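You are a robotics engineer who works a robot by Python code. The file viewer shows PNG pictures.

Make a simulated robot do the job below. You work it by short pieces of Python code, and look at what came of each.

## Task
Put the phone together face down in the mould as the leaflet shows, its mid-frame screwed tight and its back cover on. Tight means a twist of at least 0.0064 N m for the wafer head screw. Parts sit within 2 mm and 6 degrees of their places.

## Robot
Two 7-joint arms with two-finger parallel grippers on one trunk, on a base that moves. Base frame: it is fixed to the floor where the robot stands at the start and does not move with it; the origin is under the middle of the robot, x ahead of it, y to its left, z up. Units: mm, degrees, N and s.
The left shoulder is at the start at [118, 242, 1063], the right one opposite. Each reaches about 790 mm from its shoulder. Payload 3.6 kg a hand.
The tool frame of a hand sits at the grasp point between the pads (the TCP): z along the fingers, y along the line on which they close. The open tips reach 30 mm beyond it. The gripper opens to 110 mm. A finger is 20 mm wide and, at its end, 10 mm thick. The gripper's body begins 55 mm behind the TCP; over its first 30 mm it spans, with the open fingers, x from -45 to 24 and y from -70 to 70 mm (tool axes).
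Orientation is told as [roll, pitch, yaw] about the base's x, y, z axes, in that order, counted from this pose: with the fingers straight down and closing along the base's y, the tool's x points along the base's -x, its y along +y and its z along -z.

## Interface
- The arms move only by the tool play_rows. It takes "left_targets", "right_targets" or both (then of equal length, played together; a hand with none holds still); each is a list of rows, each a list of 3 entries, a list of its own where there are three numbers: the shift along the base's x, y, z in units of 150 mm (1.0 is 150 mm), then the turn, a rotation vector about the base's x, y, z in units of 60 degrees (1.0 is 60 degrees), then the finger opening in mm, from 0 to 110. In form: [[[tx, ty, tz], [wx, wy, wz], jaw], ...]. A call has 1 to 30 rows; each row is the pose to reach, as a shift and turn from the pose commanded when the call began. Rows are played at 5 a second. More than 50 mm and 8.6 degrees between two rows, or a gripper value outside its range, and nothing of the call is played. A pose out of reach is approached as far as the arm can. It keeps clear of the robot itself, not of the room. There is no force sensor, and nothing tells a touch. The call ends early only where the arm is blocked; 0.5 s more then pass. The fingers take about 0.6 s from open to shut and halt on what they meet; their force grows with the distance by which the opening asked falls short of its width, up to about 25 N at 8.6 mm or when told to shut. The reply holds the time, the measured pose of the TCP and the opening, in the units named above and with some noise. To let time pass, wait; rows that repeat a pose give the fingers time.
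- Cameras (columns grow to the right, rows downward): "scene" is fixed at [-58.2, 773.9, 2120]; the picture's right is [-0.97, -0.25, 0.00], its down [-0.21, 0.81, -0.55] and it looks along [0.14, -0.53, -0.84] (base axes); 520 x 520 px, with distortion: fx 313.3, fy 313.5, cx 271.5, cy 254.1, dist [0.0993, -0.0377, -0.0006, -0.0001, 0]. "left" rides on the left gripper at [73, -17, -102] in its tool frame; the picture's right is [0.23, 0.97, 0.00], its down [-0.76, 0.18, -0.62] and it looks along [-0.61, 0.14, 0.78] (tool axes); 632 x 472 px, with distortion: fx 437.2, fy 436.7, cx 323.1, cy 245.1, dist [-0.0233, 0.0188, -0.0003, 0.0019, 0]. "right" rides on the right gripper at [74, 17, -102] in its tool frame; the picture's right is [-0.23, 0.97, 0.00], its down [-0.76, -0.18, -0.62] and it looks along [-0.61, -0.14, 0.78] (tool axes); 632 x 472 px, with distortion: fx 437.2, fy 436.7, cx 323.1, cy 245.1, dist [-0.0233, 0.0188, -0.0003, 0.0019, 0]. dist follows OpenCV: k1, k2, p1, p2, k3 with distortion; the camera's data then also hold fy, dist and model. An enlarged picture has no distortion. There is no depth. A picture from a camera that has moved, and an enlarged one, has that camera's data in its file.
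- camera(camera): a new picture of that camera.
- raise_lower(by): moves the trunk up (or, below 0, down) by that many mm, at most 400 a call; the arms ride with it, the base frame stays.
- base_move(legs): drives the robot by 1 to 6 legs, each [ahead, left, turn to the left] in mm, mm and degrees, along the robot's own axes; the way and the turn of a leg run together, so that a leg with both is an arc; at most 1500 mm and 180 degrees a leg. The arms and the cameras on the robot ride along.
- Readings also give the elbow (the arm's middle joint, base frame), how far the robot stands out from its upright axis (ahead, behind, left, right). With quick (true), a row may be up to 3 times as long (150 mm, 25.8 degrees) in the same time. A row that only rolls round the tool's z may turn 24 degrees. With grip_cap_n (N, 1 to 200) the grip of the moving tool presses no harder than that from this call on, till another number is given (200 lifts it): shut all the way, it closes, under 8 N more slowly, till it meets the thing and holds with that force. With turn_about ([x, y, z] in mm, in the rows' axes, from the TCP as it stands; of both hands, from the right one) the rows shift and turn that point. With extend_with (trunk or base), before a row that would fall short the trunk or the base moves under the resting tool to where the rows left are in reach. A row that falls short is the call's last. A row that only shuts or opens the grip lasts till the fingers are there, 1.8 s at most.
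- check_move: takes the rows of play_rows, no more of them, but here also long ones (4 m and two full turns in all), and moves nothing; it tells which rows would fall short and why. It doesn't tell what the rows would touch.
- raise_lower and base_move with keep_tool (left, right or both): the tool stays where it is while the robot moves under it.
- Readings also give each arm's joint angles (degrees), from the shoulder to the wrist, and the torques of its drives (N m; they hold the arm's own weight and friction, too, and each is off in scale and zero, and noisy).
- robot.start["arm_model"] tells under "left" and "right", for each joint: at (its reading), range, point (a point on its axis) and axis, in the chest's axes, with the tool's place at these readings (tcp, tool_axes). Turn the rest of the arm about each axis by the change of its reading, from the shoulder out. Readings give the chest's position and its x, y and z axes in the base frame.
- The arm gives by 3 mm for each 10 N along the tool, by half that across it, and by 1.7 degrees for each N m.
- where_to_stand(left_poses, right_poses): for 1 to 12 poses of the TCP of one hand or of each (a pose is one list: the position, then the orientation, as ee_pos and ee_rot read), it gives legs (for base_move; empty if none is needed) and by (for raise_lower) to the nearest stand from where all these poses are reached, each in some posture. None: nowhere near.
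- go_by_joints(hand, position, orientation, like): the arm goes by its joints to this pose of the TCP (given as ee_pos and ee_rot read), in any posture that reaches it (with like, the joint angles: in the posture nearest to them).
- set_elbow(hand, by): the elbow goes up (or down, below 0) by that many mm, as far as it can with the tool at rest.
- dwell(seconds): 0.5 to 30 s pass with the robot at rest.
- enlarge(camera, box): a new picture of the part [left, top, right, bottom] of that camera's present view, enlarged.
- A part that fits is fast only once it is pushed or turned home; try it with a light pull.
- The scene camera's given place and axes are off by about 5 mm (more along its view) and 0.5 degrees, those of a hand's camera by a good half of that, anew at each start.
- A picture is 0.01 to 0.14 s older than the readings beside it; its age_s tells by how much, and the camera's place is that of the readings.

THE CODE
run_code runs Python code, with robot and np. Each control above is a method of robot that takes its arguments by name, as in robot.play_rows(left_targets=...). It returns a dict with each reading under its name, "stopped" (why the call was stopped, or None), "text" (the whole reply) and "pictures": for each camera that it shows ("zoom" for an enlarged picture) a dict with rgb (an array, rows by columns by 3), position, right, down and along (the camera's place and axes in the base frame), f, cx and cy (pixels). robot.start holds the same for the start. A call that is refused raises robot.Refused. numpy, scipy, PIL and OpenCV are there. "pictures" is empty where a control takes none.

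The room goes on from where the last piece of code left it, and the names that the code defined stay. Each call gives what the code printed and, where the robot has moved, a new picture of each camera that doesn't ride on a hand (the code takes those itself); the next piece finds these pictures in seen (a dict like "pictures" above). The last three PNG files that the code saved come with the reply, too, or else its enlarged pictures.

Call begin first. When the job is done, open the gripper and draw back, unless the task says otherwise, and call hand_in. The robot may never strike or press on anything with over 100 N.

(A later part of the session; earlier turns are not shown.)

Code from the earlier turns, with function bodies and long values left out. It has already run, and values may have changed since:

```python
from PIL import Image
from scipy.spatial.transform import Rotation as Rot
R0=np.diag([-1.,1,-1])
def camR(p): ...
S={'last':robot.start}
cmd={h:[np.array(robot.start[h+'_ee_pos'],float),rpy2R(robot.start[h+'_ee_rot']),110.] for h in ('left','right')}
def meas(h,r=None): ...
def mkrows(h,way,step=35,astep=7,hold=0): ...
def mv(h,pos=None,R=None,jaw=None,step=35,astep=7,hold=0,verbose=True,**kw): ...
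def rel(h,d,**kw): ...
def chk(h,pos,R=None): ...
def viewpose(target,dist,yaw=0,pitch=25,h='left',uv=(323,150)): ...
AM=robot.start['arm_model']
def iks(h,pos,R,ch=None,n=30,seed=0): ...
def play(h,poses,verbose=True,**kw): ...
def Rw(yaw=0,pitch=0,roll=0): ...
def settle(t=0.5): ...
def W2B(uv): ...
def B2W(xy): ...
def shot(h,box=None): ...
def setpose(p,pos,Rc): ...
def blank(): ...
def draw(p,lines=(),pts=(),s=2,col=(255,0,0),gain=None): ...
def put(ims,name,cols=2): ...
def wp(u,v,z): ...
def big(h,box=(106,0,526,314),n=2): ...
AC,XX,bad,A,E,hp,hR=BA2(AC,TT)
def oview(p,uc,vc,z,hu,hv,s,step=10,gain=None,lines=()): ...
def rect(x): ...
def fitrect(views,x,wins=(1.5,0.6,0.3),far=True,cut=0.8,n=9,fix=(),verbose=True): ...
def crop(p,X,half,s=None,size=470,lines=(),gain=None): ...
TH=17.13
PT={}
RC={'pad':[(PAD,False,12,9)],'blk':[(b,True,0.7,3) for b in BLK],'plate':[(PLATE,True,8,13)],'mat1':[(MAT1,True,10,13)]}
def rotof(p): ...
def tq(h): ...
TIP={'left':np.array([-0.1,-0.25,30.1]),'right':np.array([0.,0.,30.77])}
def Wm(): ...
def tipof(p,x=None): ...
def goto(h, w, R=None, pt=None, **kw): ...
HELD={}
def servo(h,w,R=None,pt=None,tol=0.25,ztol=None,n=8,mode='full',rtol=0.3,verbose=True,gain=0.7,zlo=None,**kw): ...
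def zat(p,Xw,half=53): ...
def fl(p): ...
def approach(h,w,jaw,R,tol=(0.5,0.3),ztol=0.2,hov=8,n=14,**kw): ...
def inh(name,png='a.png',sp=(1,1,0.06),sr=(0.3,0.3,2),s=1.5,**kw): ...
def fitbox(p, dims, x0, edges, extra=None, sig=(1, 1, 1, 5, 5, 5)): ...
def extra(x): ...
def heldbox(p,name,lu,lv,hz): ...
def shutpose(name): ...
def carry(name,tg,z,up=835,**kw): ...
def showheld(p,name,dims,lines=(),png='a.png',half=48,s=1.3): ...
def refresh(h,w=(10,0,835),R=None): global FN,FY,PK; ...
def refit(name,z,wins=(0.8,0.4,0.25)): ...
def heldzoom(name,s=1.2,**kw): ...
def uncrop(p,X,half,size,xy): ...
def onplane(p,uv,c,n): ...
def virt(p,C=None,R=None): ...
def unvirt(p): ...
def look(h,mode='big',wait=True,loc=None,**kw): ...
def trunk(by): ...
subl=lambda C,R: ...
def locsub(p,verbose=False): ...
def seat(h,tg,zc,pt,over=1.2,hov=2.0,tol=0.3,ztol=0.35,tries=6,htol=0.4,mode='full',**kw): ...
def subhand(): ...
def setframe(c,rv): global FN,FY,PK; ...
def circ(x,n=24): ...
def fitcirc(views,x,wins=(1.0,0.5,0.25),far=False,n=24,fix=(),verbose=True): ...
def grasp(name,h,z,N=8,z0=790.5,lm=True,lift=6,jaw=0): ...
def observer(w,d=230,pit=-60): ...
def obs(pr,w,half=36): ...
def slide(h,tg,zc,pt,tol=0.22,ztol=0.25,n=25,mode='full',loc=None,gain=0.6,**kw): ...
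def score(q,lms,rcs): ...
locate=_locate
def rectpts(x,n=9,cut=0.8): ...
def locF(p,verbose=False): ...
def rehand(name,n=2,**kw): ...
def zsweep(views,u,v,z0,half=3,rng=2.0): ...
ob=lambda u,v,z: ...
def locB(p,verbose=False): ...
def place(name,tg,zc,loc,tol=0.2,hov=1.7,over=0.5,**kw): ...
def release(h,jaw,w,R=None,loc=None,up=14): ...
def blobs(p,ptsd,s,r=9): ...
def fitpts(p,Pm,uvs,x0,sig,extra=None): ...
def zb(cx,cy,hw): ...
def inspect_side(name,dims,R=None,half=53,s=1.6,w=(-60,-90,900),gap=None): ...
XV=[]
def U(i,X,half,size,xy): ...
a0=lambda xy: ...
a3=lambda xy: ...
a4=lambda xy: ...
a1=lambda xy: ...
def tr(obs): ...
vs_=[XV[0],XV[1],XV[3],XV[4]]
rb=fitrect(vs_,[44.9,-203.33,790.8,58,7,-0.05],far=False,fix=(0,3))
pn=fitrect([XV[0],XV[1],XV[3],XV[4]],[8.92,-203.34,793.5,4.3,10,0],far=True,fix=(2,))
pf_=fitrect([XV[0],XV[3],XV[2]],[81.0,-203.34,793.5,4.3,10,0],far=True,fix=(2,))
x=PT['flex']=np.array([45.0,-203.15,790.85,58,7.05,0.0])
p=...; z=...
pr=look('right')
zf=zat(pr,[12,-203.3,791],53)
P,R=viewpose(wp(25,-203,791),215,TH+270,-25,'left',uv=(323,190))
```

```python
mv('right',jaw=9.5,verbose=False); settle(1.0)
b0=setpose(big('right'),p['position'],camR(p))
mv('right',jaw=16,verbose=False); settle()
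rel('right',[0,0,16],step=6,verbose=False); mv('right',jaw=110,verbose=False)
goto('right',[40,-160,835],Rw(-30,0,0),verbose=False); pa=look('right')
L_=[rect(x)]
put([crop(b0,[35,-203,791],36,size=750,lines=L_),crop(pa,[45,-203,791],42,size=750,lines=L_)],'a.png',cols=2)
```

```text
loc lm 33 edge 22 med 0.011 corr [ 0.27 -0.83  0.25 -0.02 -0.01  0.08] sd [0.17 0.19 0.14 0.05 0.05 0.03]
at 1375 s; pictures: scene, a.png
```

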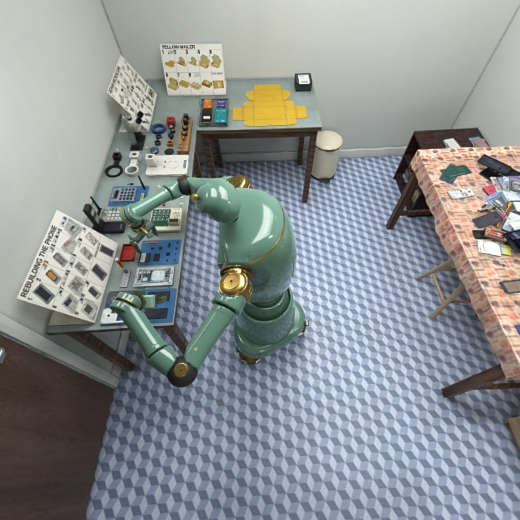

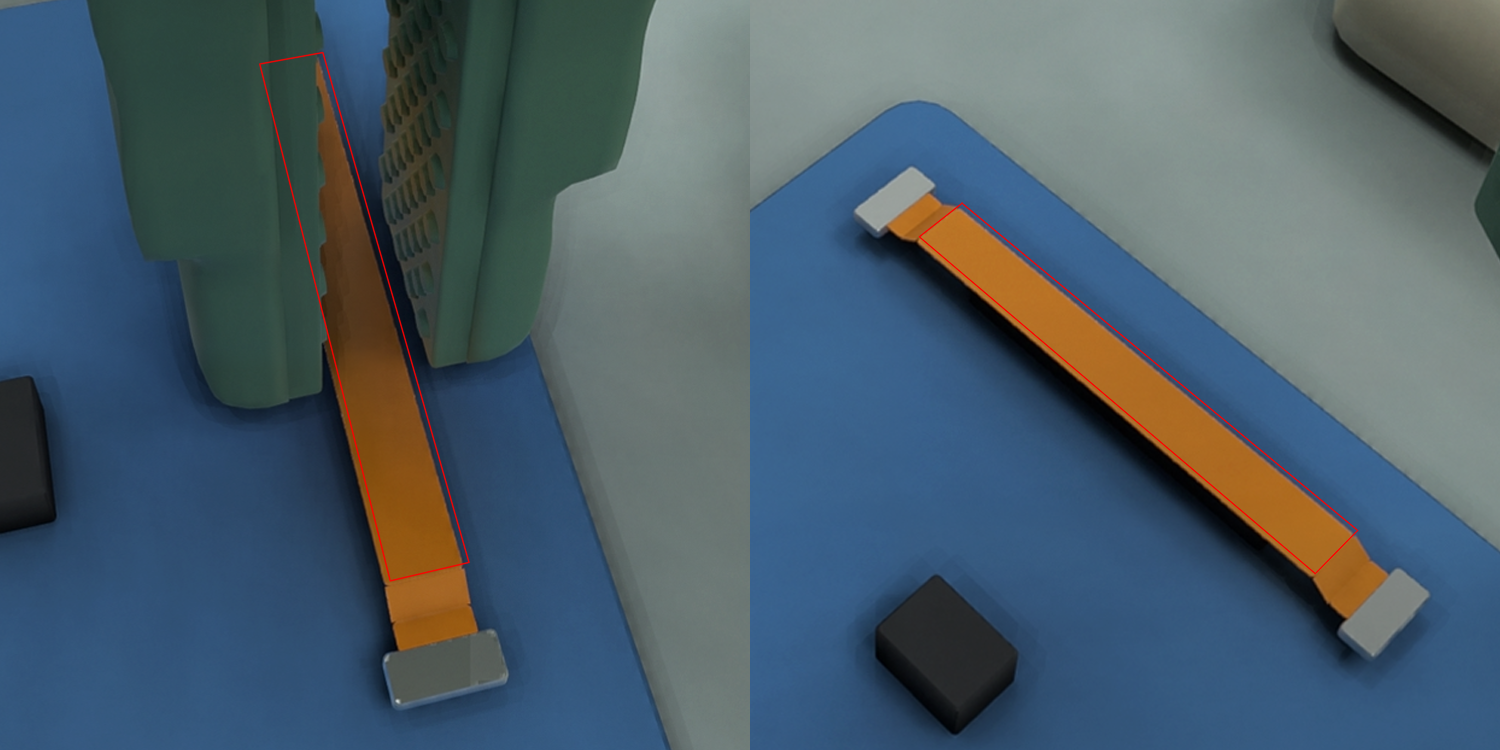

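```python
goto('right',[50,-190,835],Rw(0,10),verbose=False); pb=look('right')
goto('right',[0,-150,960],Rw(0,15),verbose=False); pc=look('right')
rb=fitrect([pa,pb],[44.7,-202.6,790.85,58,7,0],far=False,fix=(3,4))
pn=fitrect([pa,pb],[8.7,-202.6,789.3,4.3,10,0],far=True,fix=(3,4))
pf_=fitrect([pa,pb],[80.8,-202.6,789.3,4.3,10,0],far=True,fix=(3,4))
put([crop(pb,[45,-203,791],48,size=800,lines=[rect(rb),rect(pn),rect(pf_)])],'b.png',cols=1)
put(oview(pc,10,-160,783.3,140,125,3.6,step=20),'a.png')
```

```text
loc lm 10 edge 15 med 0.007 corr [ 2.39  0.05  0.83  0.01 -0.04 -0.01] sd [0.21 0.24 0.12 0.06 0.06 0.04]
  loc lm 36 edge 39 med 0.013 corr [ 0.09 -0.82 -0.91 -0.03  0.03  0.03] sd [0.27 0.3  0.13 0.05 0.05 0.02]
[  44.93 -202.43  790.84   58.      7.      0.13] n [18 18 18 18] med 0.031
[   8.8  -202.41  789.      4.3    10.     -0.15] n [18  0  0 18] med 0.012
[  80.82 -202.22  789.18    4.3    10.      0.4 ] n [18  0  0 18] med 0.015
at 1378 s; pictures: scene, b.png, a.png
```

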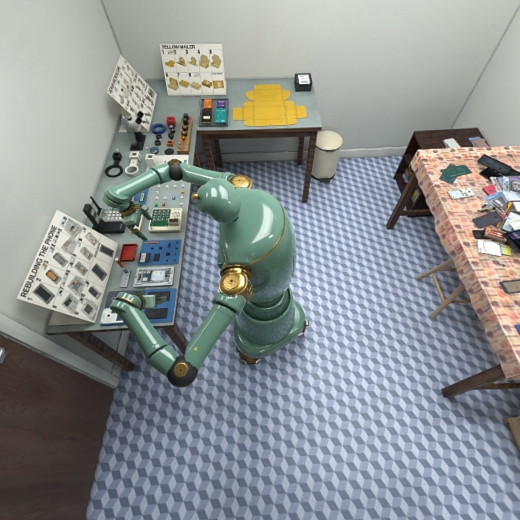

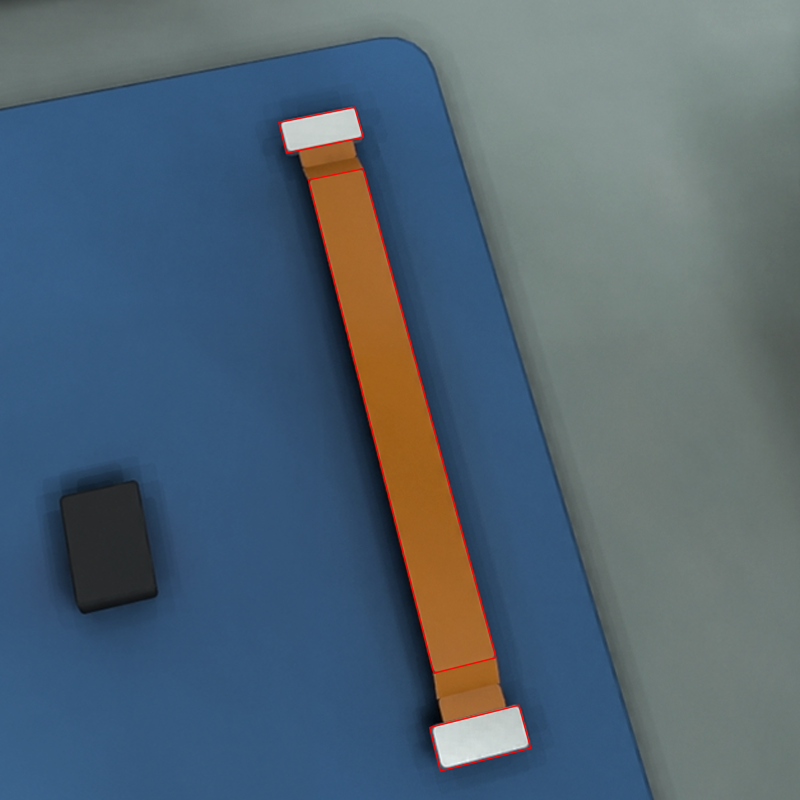

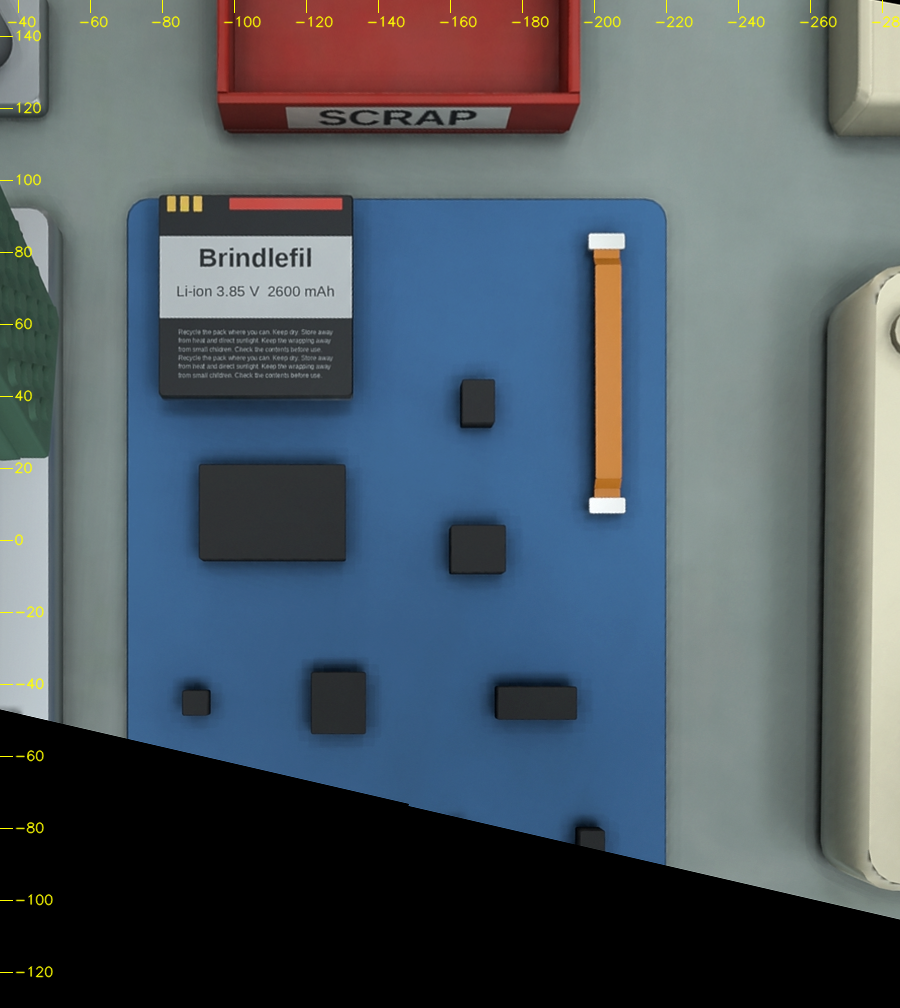

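```python
print(RC.keys()); print(RC['batt']); print(RC['mat1'])
def chkw(h,w,R):
    chk(h,W2B(np.array(w,float))-R@TIP[h],R)
chkw('right',[-60,-400,1000],Rw(0))
print(S['last']['left_joint angles'])
for w,R in [([44.85,-204.5,791.7],Rw(90,50)),([-24,-145,792],Rw(0,-50))]:
    print(robot.where_to_stand(left_poses=[list(W2B(np.array(w,float))-R@TIP['left'])+list(Rot.from_matrix(R@R0.T).as_euler('xyz',degrees=True))]))
blank()
```

```text
dict_keys(['blk', 'plate', 'mat1', 'frame', 'pk', 'batt'])
[(array([  63.84, -107.19,  795.69,   53.41,   51.35,    0.04]), True, 0.6, 5)]
[(array([  -3.06, -145.16,  783.17,  196.06,  149.99,   -0.04]), True, 10, 13)]
every row is in reach
[89.4, 64.7, -69.1, 116.9, -99.9, 91.5, 115.2]
{'stopped': None, 'text': 'legs: [[75.0, -75.0, 0.0]]\nby: 0.0', 'legs': [[75.0, -75.0, 0.0]], 'by': 0.0, 'pictures': {}}
{'stopped': None, 'text': 'legs: []\nby: -100.0', 'legs': [], 'by': -100.0, 'pictures': {}}
at 1378 s; pictures: scene, z.png
```

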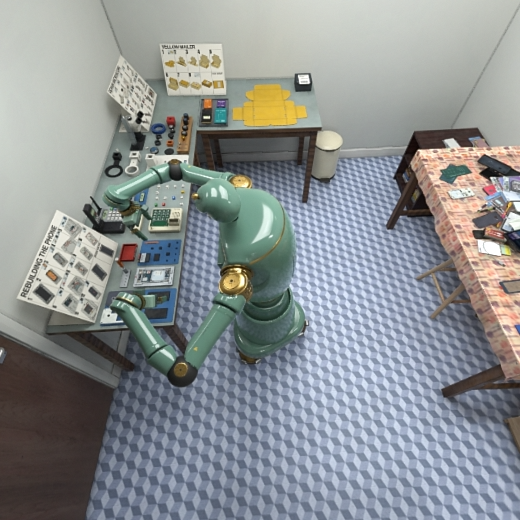

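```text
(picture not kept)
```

```python
print(AM['left']['range'],AM['right']['range'])
def ikw(h,w,R,n=16):
    out=iks(h,W2B(np.array(w,float))-R@TIP[h],R,n=n); return [np.round(o).astype(int).tolist() for o in out]
for h in ('left','right'):
    for w,a in [([44.85,-204.5,791.7],(90,50)),([44.85,-204.5,791.7],(270,-45)),([-24,-145,792],(0,-50)),([-24,-145,792],(-45,-50)),([-24,-145,792],(180,50)),([-24,140,792],(0,-50))]:
        print(h,w,a,ikw(h,w,Rw(*a)))
blank()
```

```text
[[-66.0, 170.0], [-23.0, 147.0], [-147.0, 147.0], [2.0, 144.0], [-164.0, 164.0], [-164.0, 164.0], [-172.0, 172.0]] [[-66.0, 170.0], [-23.0, 147.0], [-147.0, 147.0], [2.0, 144.0], [-164.0, 164.0], [-164.0, 164.0], [-172.0, 172.0]]
left [44.85, -204.5, 791.7] (90, 50) [[79, -7, -85, 46, -85, 50, -69], [82, -7, -92, 46, 129, -46, 134], [62, -15, -40, 46, 83, -74, 142], [92, -9, -117, 46, -35, 37, -82]]
left [44.85, -204.5, 791.7] (270, -45) [[81, -9, -87, 44, -89, 53, 115], [77, -10, -76, 44, 108, -59, -35], [102, -18, -144, 44, -158, -38, -75]]
left [-24, -145, 792] (0, -50) [[43, -17, -69, 82, 12, -112, 105], [45, -17, -71, 82, 121, 114, -146]]
left [-24, -145, 792] (-45, -50) [[23, -15, -39, 100, 156, 79, 153], [47, 4, -65, 100, 31, -77, 53]]
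left [-24, -145, 792] (180, 50) [[45, -17, -71, 81, 120, 113, 33], [53, -15, -79, 81, 27, -117, -62]]
left [-24, 140, 792] (0, -50) [[17, 19, -38, 129, 15, -100, 74], [49, 39, -74, 129, 31, -109, 113], [3, -7, -19, 129, 133, 86, 166], [23, 26, -45, 129, 135, 103, -160]]
right [44.85, -204.5, 791.7] (90, 50) [[51, -17, -15, 60, 6, -149, -25], [81, 6, -90, 60, 148, 164, 65], [51, -17, -15, 60, 64, 149, 33], [93, 4, -113, 60, 118, -138, 20]]
right [44.85, -204.5, 791.7] (270, -45) [[50, -21, -7, 65, -4, -142, 144], [80, 10, -85, 65, 149, 162, -113], [93, 8, -109, 65, 117, -135, -162], [102, 4, -126, 65, -138, 119, -70], [50, -19, -10, 65, 66, 146, -148]]
right [-24, -145, 792] (0, -50) [[19, 23, -37, 129, 19, -97, 72], [59, 43, -84, 129, 33, -102, 116], [4, -7, -16, 129, 138, 86, 162], [6, 0, -20, 129, 10, -89, 40]]
right [-24, -145, 792] (-45, -50) [[22, -7, -37, 108, -5, -128, 107], [100, 10, -123, 108, 96, -128, -163], [113, -1, -138, 108, -151, 106, -53], [22, -7, -37, 108, 84, 128, -165]]
right [-24, -145, 792] (180, 50) [[17, 21, -36, 129, 140, 96, 11], [39, 38, -62, 129, 27, -101, -81], [17, 22, -36, 129, 18, -96, -110]]
right [-24, 140, 792] (0, -50) [[40, -16, -68, 86, 10, -110, 100], [102, -23, -125, 86, -164, 95, -81], [41, -15, -69, 86, 119, 111, -151]]
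at 1378 s; pictures: z.png
```

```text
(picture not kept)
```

```python
goto('right',[-60,-400,1000],Rw(0),verbose=False)
goto('left',[-40,130,950],Rw(270,5),verbose=False)
pc=look('left')
put(oview(pc,-10,160,783.3,130,125,3.6,step=20),'a.png')
```

```text
loc lm 76 edge 112 med 0.050 corr [-0.2   0.29  0.61  0.08 -0.    0.01] sd [0.18 0.18 0.14 0.03 0.03 0.02]
at 1383 s; pictures: scene, a.png
```

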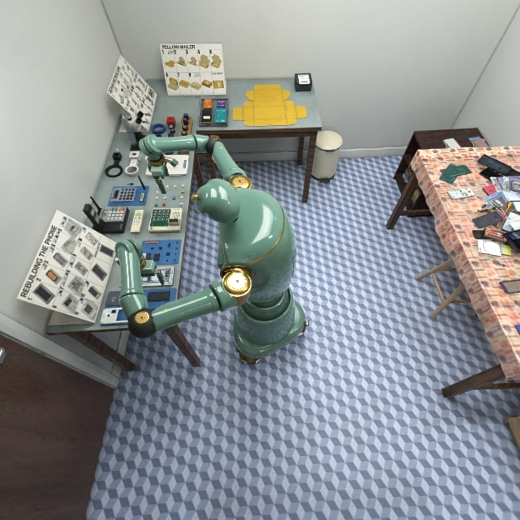

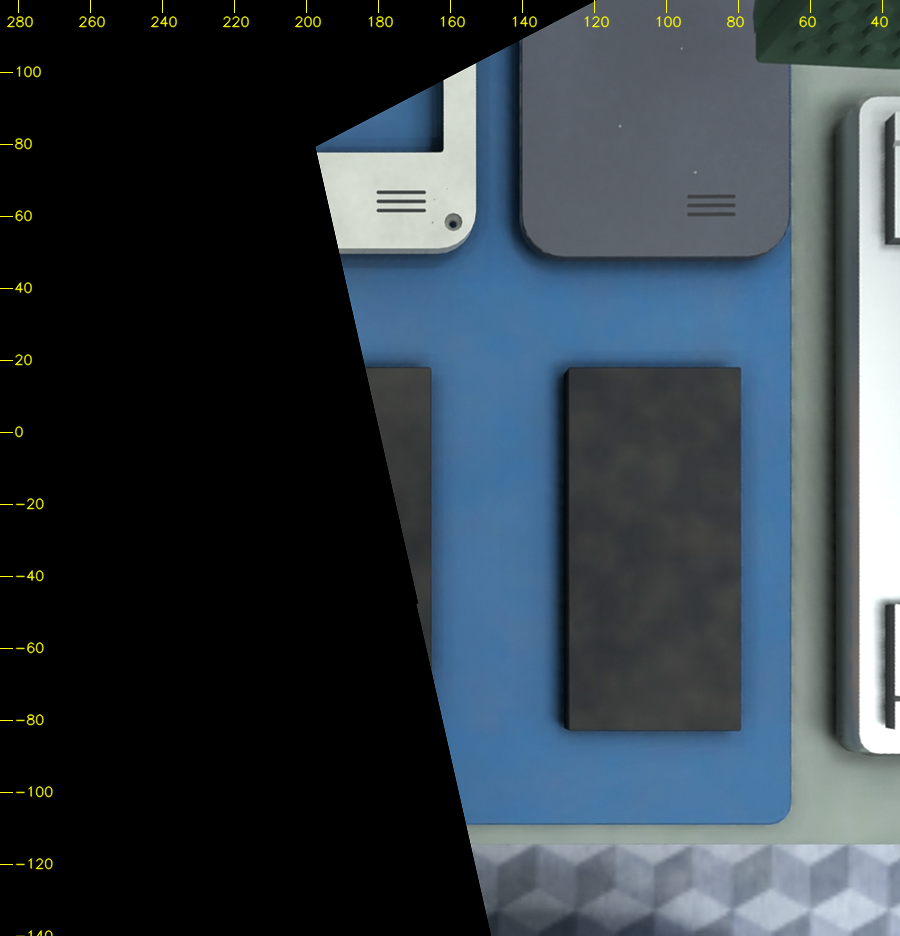

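```python
def spin(h,deg,w=None,n=None):
    # roll about the tool's own axis (positive = anticlockwise seen from the wrist), the tips staying or going to w
    n=n or int(np.ceil(abs(deg)/60)); c0=cmd[h][0]+cmd[h][1]@TIP[h]; c1=c0 if w is None else W2B(np.array(w,float)); Ra=cmd[h][1]; way=[]
    for i in range(1,n+1):
        R=Ra@Rot.from_euler('z',-deg*i/n,degrees=True).as_matrix(); way.append((c0+(c1-c0)*i/n-R@TIP[h],R,None))
    return play(h,mkrows(h,way,35,7,0),False)
goto('left',[-20,0,930],Rw(270,-30),verbose=False)
goto('left',[0,-80,920],Rw(270,-50),verbose=False); print(S['last']['left_joint angles'])
spin('left',-180); print(S['last']['left_joint angles'], np.abs(cmd['left'][1]-Rw(90,50)).max())
chkw('left',[44.85,-204.5,830],Rw(90,50)); chkw('left',[44.85,-204.5,791.7],Rw(90,50))
blank()
```

```text
[75.5, 20.7, -62.1, 94.3, -114.4, 73.5, 132.6]
[85.6, 24.2, -76.4, 94.3, -100.6, 59.7, -43.2] 8.881784197001252e-16
every row is in reach
every row is in reach
at 1392 s; pictures: scene, z.png
```

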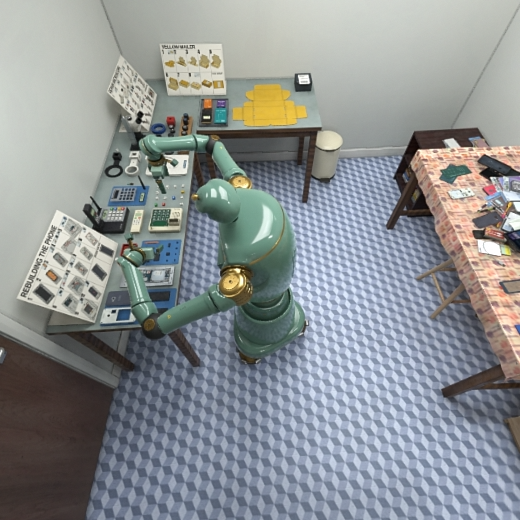

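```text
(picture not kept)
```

```python
RC['flex']=[(rb.copy(),False,1.0,9),(pn.copy(),True,0.7,4),(pf_.copy(),True,0.7,4)]
goto('left',[44.85,-204.5,880],jaw=84,step=25,verbose=False)
goto('left',[44.85,-204.5,826],step=15,verbose=False); print(S['last']['left_joint angles'],B2W(np.array(S['last']['left_elbow'])))
p=look('left'); print(tipof(p),rotof(p))
pr=shot('right'); 
put([draw(shot('left'),s=1.2),draw(pr,s=1.2)],'a.png')
zs=robot.enlarge(camera='scene',box=[70,190,210,330])['pictures']['zoom']; Image.fromarray(zs['rgb']).resize((780,780)).save('b.png')
```

```text
[79.8, -4.4, -78.1, 52.8, -96.1, 55.0, -62.3] [-132.98  190.61  997.5 ]
  loc lm 0 edge 65 med 0.029 corr [-0.87  0.1  -0.08 -0.    0.01 -0.07] sd [0.22 0.21 0.15 0.07 0.06 0.04]
[  44.16 -204.8   826.56] [-0.04 50.01 89.77]
at 1396 s; pictures: scene, a.png, b.png
```

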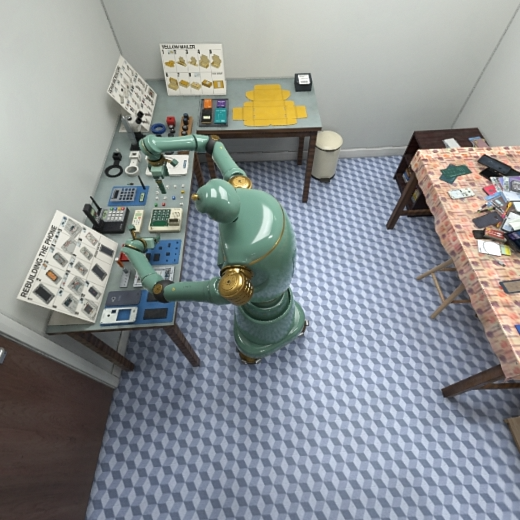

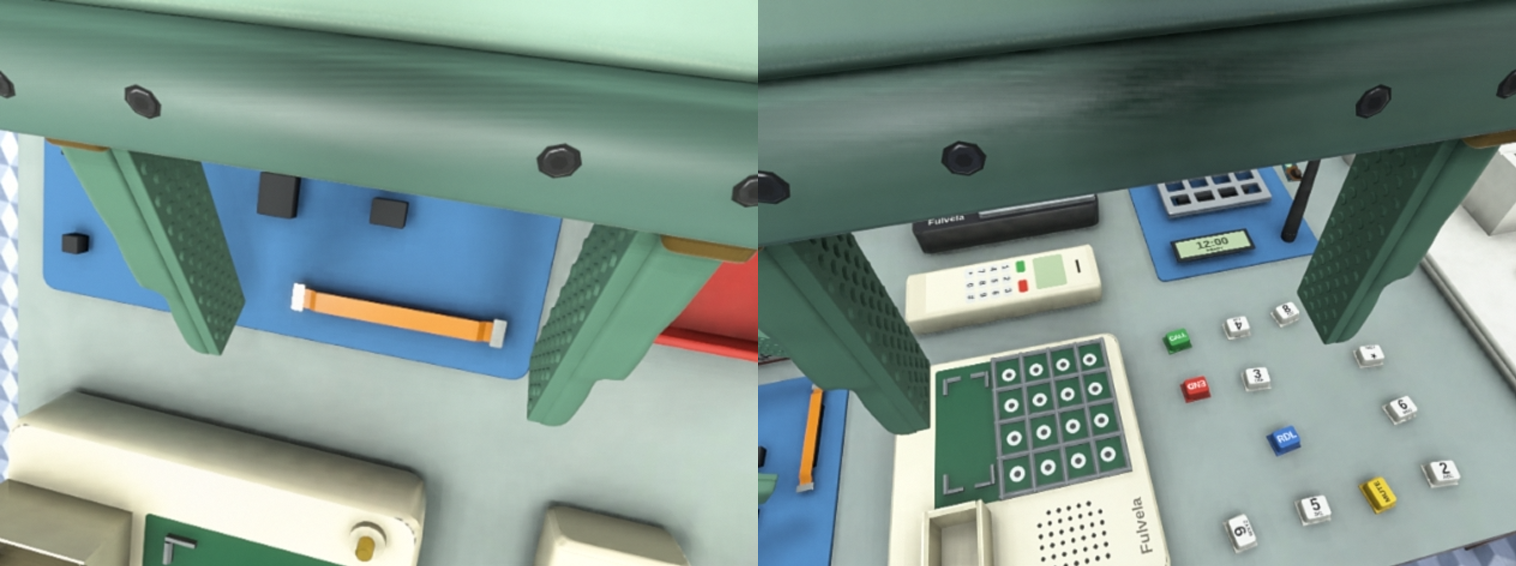

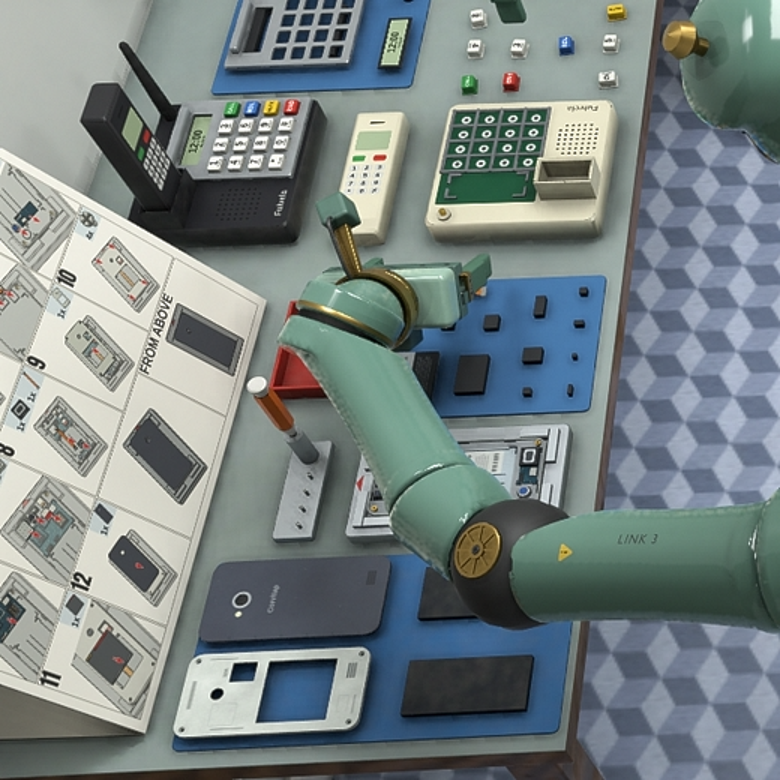

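```python
R=Rw(90.13,50); uc=(pn[0]+pf_[0])/2; print(uc)
mv('left',jaw=80.5,verbose=False,grip_cap_n=200)
goto('left',[uc+0.7,-204.3,806],R,step=10,verbose=False)
p=servo('left',[uc,-204.5,801],R,tol=0.6,ztol=1,n=5); print(tq('left'))
p=servo('left',[uc,-204.5,791.8],R,tol=(0.3,0.6),ztol=0.35,n=14); print(tq('left'))
print('low corner',tipof(p,TIP['left']+[-10,0,0]))
L_=[W2B(rect(rb)),W2B(rect(pn)),W2B(rect(pf_))]
put([draw(zat(p,pn[:3],53),L_,s=1.2,gain=0.8),draw(zat(p,pf_[:3],53),L_,s=1.2,gain=0.8)],'a.png')
```

```text
44.812671008962496
servo left it 3 at [  44.69 -204.44  800.98] err [-0.12  0.06 -0.02] rot err [-0.02  0.05  0.15] sd [0.2  0.19 0.16] OK
[15.48 -2.81  5.24  3.08  0.49 -0.27 -0.02]
servo left it 4 at [  44.79 -204.66  791.84] err [-0.02 -0.16  0.04] rot err [0.06 0.   0.18] sd [0.19 0.18 0.14] OK
[15.67 -3.25  4.97  3.24  0.5  -0.25  0.  ]
low corner [  44.76 -198.23  784.18]
at 1405 s; pictures: scene, a.png
```

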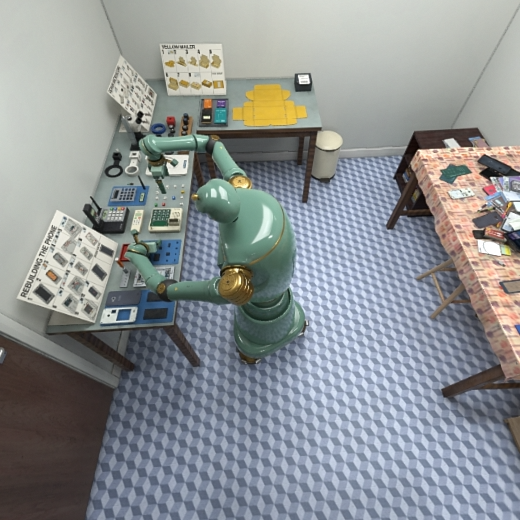

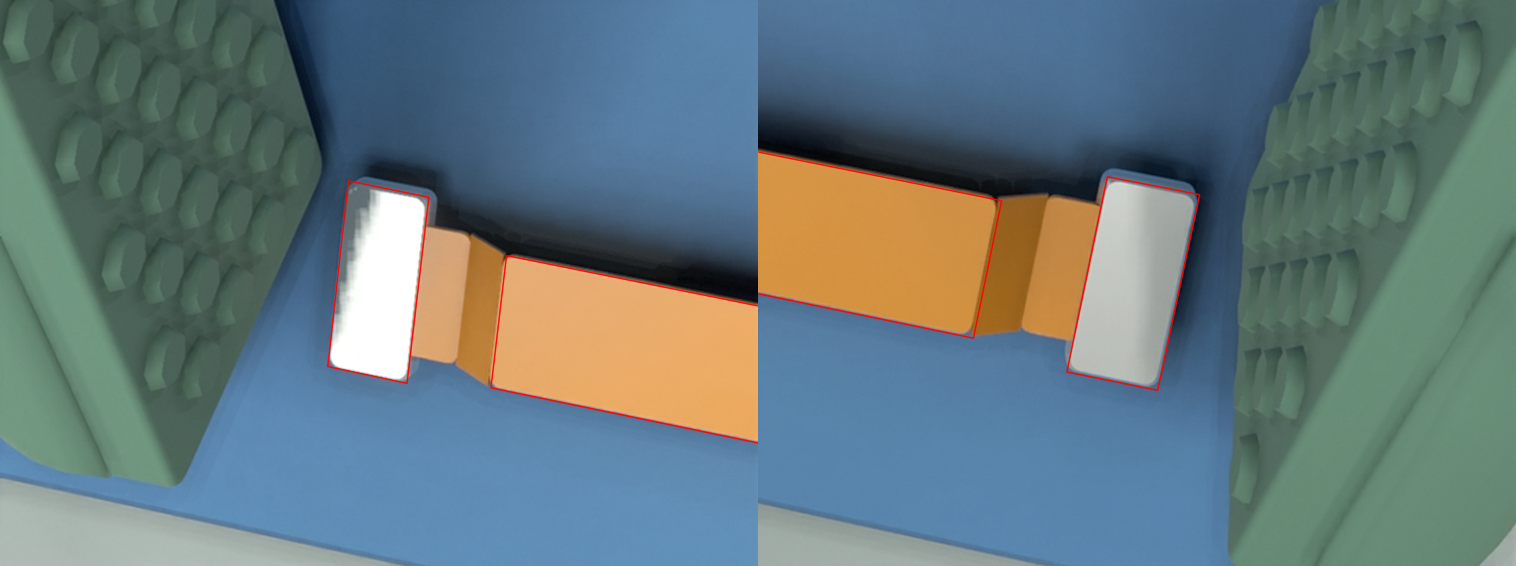

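```python
r=mv('left',jaw=73.5,verbose=False,grip_cap_n=6); print(r['time'],r['left_finger_gap']); r=settle(1.0); print(r['left_finger_gap'])
p=look('left','full'); print(tipof(p)); pg=p
put([draw(zat(p,pn[:3],53),L_,s=1.2,gain=0.8),draw(zat(p,pf_[:3],53),L_,s=1.2,gain=0.8)],'a.png')
```

```text
1405.6 76.1
76.2
  loc lm 0 edge 62 med 0.038 corr [-1.14 -0.09 -0.31 -0.01  0.03  0.01] sd [0.19 0.18 0.15 0.07 0.06 0.04]
[  44.73 -204.71  792.14]
at 1407 s; pictures: scene, a.png
```

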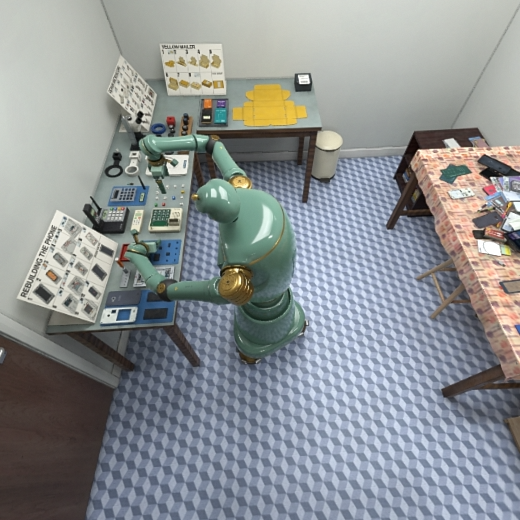

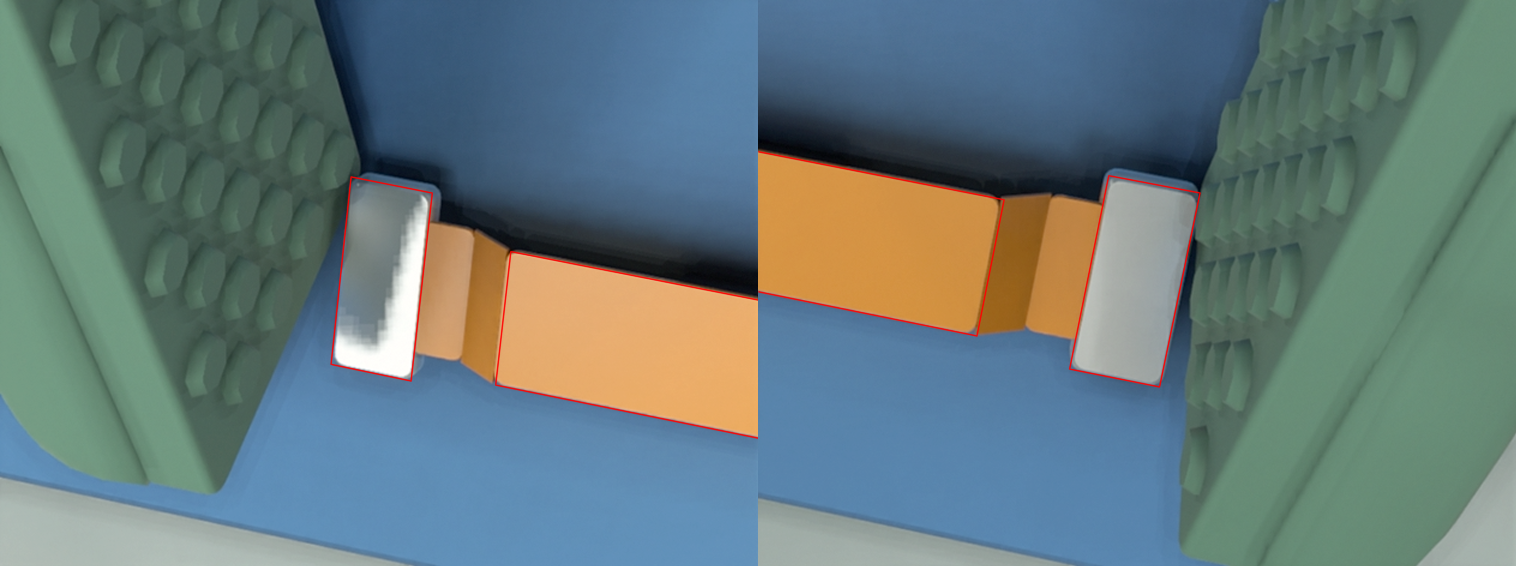

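```python
RCF=RC.pop('flex'); HELD['flex']={'LM':[],'RC':RCF,'pg':pg,'c':np.array([uc,rb[1],790.7]),'h':'left','A':Wm()@Rot.from_euler('z',0.13,degrees=True).as_matrix()}
shutpose('flex')
rel('left',[0,0,8],step=3,verbose=False); settle(1.0)
b1=setpose(shot('left'),pg['position'],camR(pg))
put([draw(zat(b1,pn[:3],53),L_,s=1.2,gain=0.8),draw(zat(b1,pf_[:3],53),L_,s=1.2,gain=0.8)],'a.png'); print(S['last']['left_finger_gap'])
```

```text
flex [-2.57 -0.08 -0.82]
76.2
at 1409 s; pictures: scene, a.png
```

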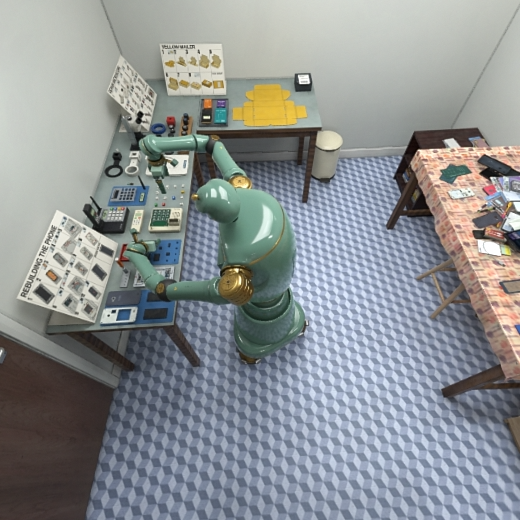

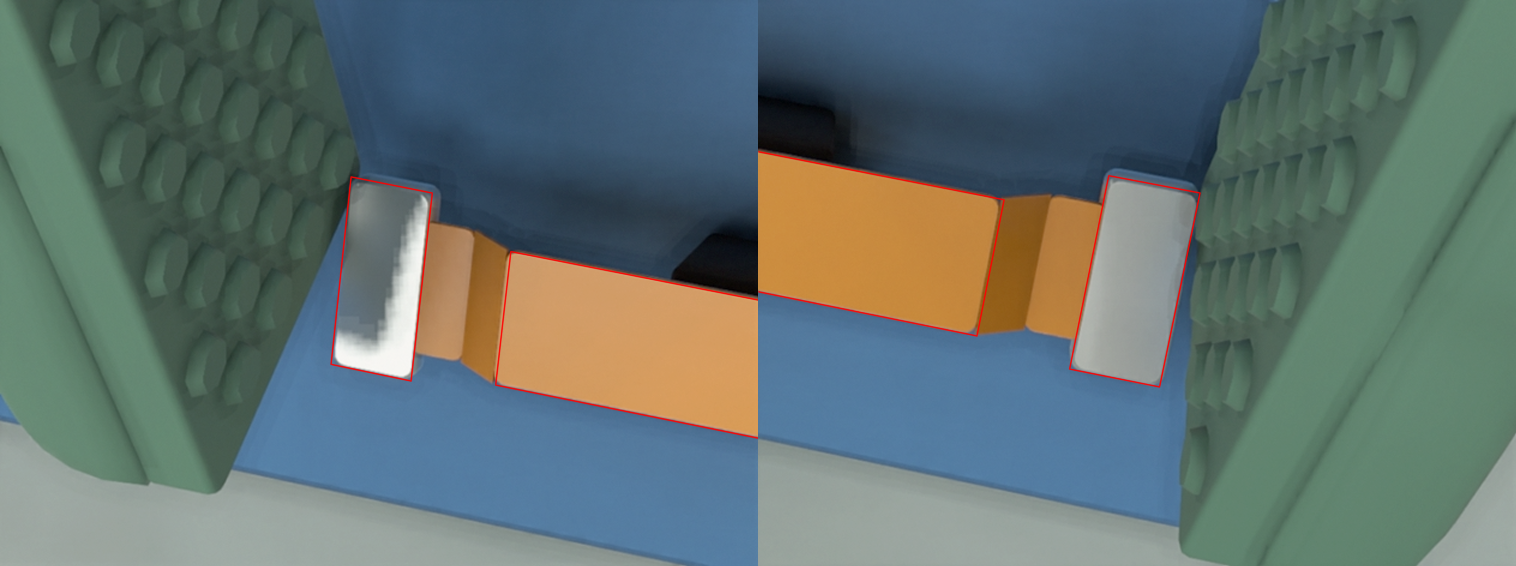

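```python
goto('left',[44.8,-204.5,855],step=12,verbose=False)
goto('left',[-20,-130,860],Rw(90,50),step=25,verbose=False)
spin('left',180); print(S['last']['left_joint angles'],S['last']['left_finger_gap'],np.abs(cmd['left'][1]-Rw(270,-50)).max())
chkw('left',[-35,142,850],Rw(270,-50)); chkw('left',[-35,142,792],Rw(270,-50))
goto('left',[-35,142,850],Rw(270,-50),step=25,verbose=False); print(S['last']['left_joint angles'],S['last']['left_finger_gap'])
p=look('left'); print(tipof(p),rotof(p),'flex',tipof(p,HELD['flex']['pt']),'low',tipof(p,TIP['left']+[10,0,0]))
b1=setpose(shot('left'),pg['position'],camR(pg))
put([draw(b1,L_,s=1.2,gain=0.8)],'a.png',cols=1)
```

```text
[64.7, 11.3, -59.5, 90.4, -127.4, 73.4, 131.5] 76.2 7.494005416219807e-16
every row is in reach
every row is in reach
[50.4, 52.0, -43.7, 106.9, -101.2, 78.0, 104.0] 76.2
  loc lm 12 edge 90 med 0.063 corr [-0.32  0.38 -0.16  0.01 -0.02 -0.09] sd [0.09 0.08 0.05 0.01 0.01 0.01]
[-36.04 140.57 850.71] [  0.36 -49.94 -90.41] flex [-36.13 139.54 853.2 ] low [-35.99 147.01 843.05]
at 1421 s; pictures: scene, a.png
```

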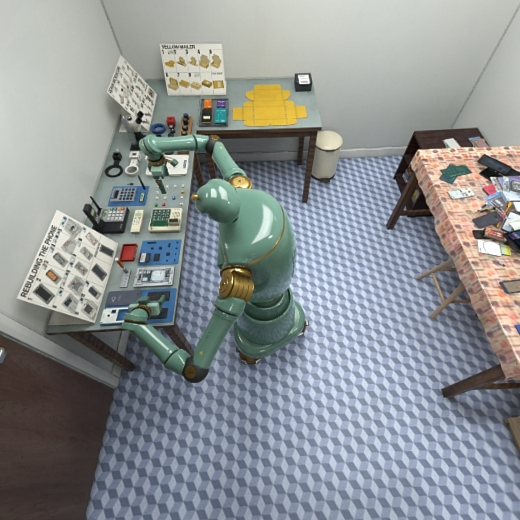

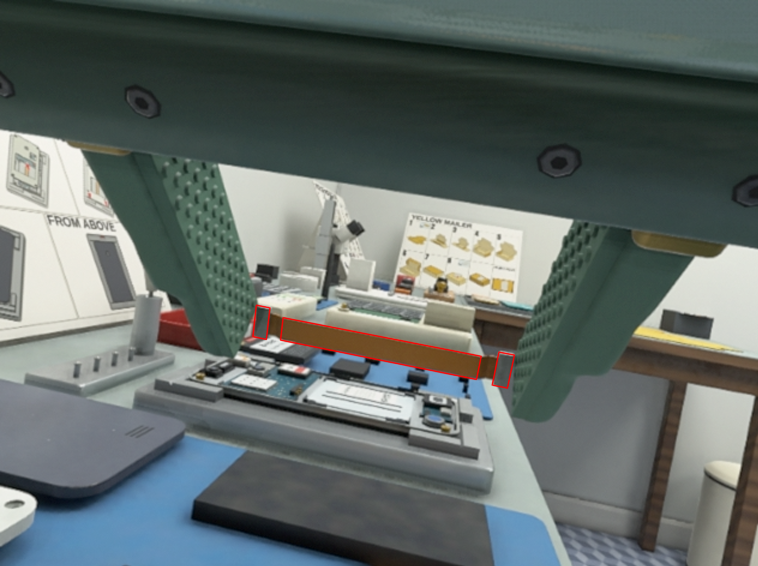

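```python
rel('left',Wm()@np.array([0,1.5,-45]),step=12,verbose=False); settle(); print(tq('left')); t0=B2W(meas('left')[0])
rel('left',[0,0,-10],step=5,verbose=False); settle(); print(tq('left'),B2W(meas('left')[0])-t0)
rel('left',[0,0,-3.7],step=2,verbose=False); settle(); print(tq('left'),B2W(meas('left')[0])-t0)
b0=shot('left')
mv('left',jaw=82,verbose=False); settle(1.0); b1=shot('left')
put([draw(b0,s=1.2,gain=0.8),draw(b1,s=1.2,gain=0.8)],'a.png')
```

```text
[11.    5.28  6.49  3.5   0.62 -0.08 -0.01]
[10.57  5.25  6.43  3.54  0.63 -0.08  0.02] [-0.17  1.83 -9.2 ]
[10.45  5.06  6.32  3.61  0.62 -0.08  0.01] [  0.1    2.37 -14.9 ]
at 1427 s; pictures: scene, a.png
```

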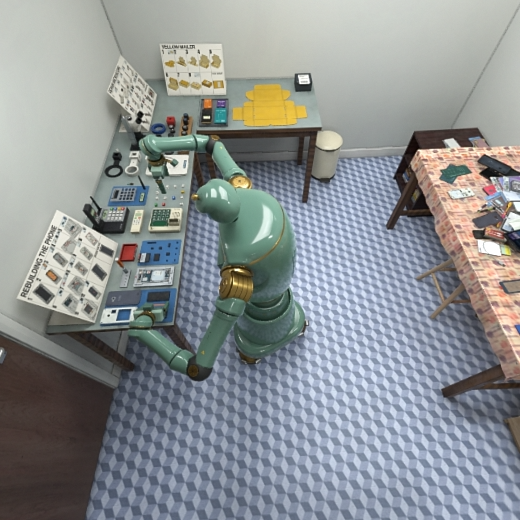

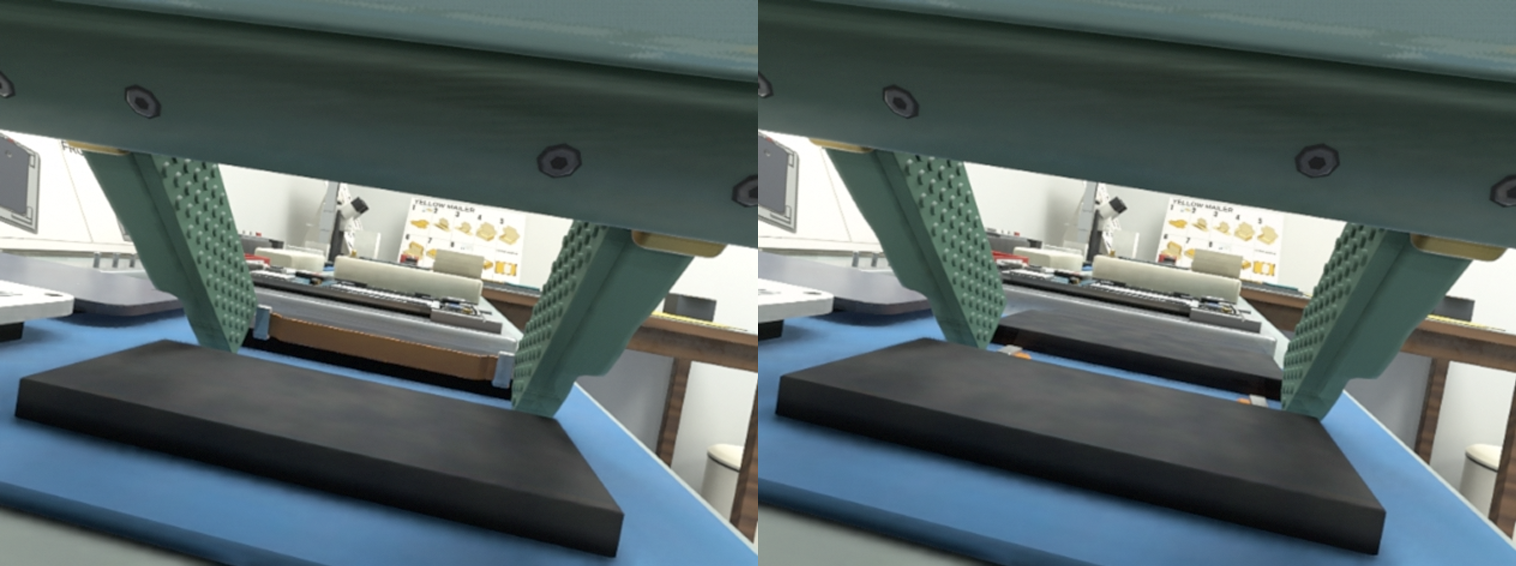

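```python
mv('left',jaw=95,verbose=False,grip_cap_n=200)
rel('left',[0,0,45],step=10,verbose=False)
goto('left',[-35,143,830],Rw(270,-10),jaw=110,verbose=False); pa=look('left')
goto('left',[-35,150,825],Rw(270,10),verbose=False); pb=look('left')
put([crop(pa,[-36,143,785],48,size=750),crop(pb,[-36,143,785],48,size=750)],'a.png')
```

```text
loc lm 4 edge 37 med 0.058 corr [-0.38  0.89 -0.2   0.    0.02  0.  ] sd [0.25 0.19 0.22 0.06 0.03 0.04]
locate: too few
at 1433 s; pictures: scene, a.png
```

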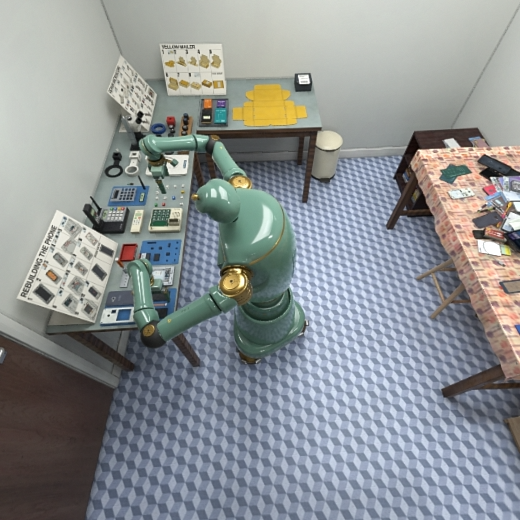

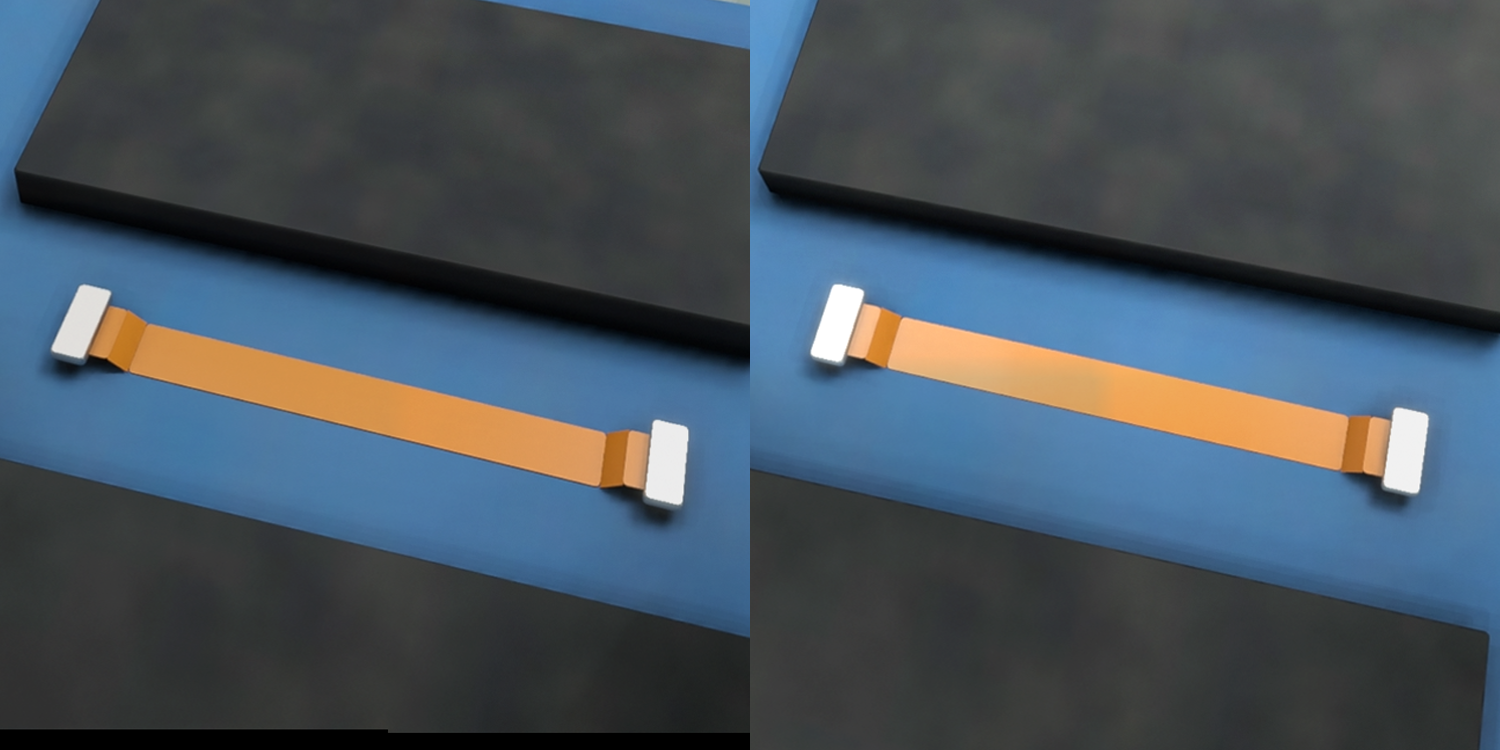

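```python
r1=fitrect([pa,pc],[-33.5,104,790.5,100,47,0],far=True,fix=(2,),wins=(2.5,1.0,0.4))
vs_=[v for v in AC if np.linalg.norm(B2W(v['position'])[:2]-[-35,150])<260]; print(len(vs_))
r1=fitrect(vs_+[pa,pc],r1,far=True,fix=(2,),wins=(2.0,1.0,0.4))
r2=fitrect(vs_+[pa,pc],[r1[0],189.3,790.5,r1[3],r1[4],0],far=True,fix=(2,),wins=(2.5,1.0,0.4))
RC['ris']=[(r1.copy(),True,2,11),(r2.copy(),True,2,11)]
pb=locate(pb)
rb=fitrect([pa,pb],[-36,144,783.55,58,7,0],far=False,fix=(3,4),wins=(2.5,1,0.4))
pn=fitrect([pa,pb],[rb[0]-36.05,rb[1],786.2,4.3,10,0],far=True,fix=(2,3,4))
pf_=fitrect([pa,pb],[rb[0]+36.05,rb[1],786.2,4.3,10,0],far=True,fix=(2,3,4))
L_=[rect(rb),rect(pn),rect(pf_),rect(r1),rect(r2)]
put([crop(pa,[-36,143,785],55,size=750,lines=L_),crop(pb,[-36,143,785],55,size=750,lines=L_)],'a.png')
```

```text
[-33.09 105.34 790.5   98.64  46.33  -0.05] n [18 18  0 11] med 0.055
23
[-33.12 105.7  790.5   98.71  47.97   0.05] n [18 19  5  9] med 0.055
[-32.06 190.18 790.5   96.46  48.3   -0.03] n [ 9 54 34 19] med 0.075
  loc lm 3 edge 56 med 0.047 corr [-0.36  1.14 -0.07 -0.04  0.05  0.04] sd [0.2  0.19 0.13 0.06 0.06 0.03]
[-35.41 145.89 783.51  58.     7.    -0.99] n [18 18 18 18] med 0.027
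[-71.53 146.42 786.2    4.3   10.    -0.94] n [ 0 18  0 18] med 0.050
[  0.8  145.19 786.2    4.3   10.    -0.94] n [18  0  0 18] med 0.020
at 1433 s; pictures: a.png
```

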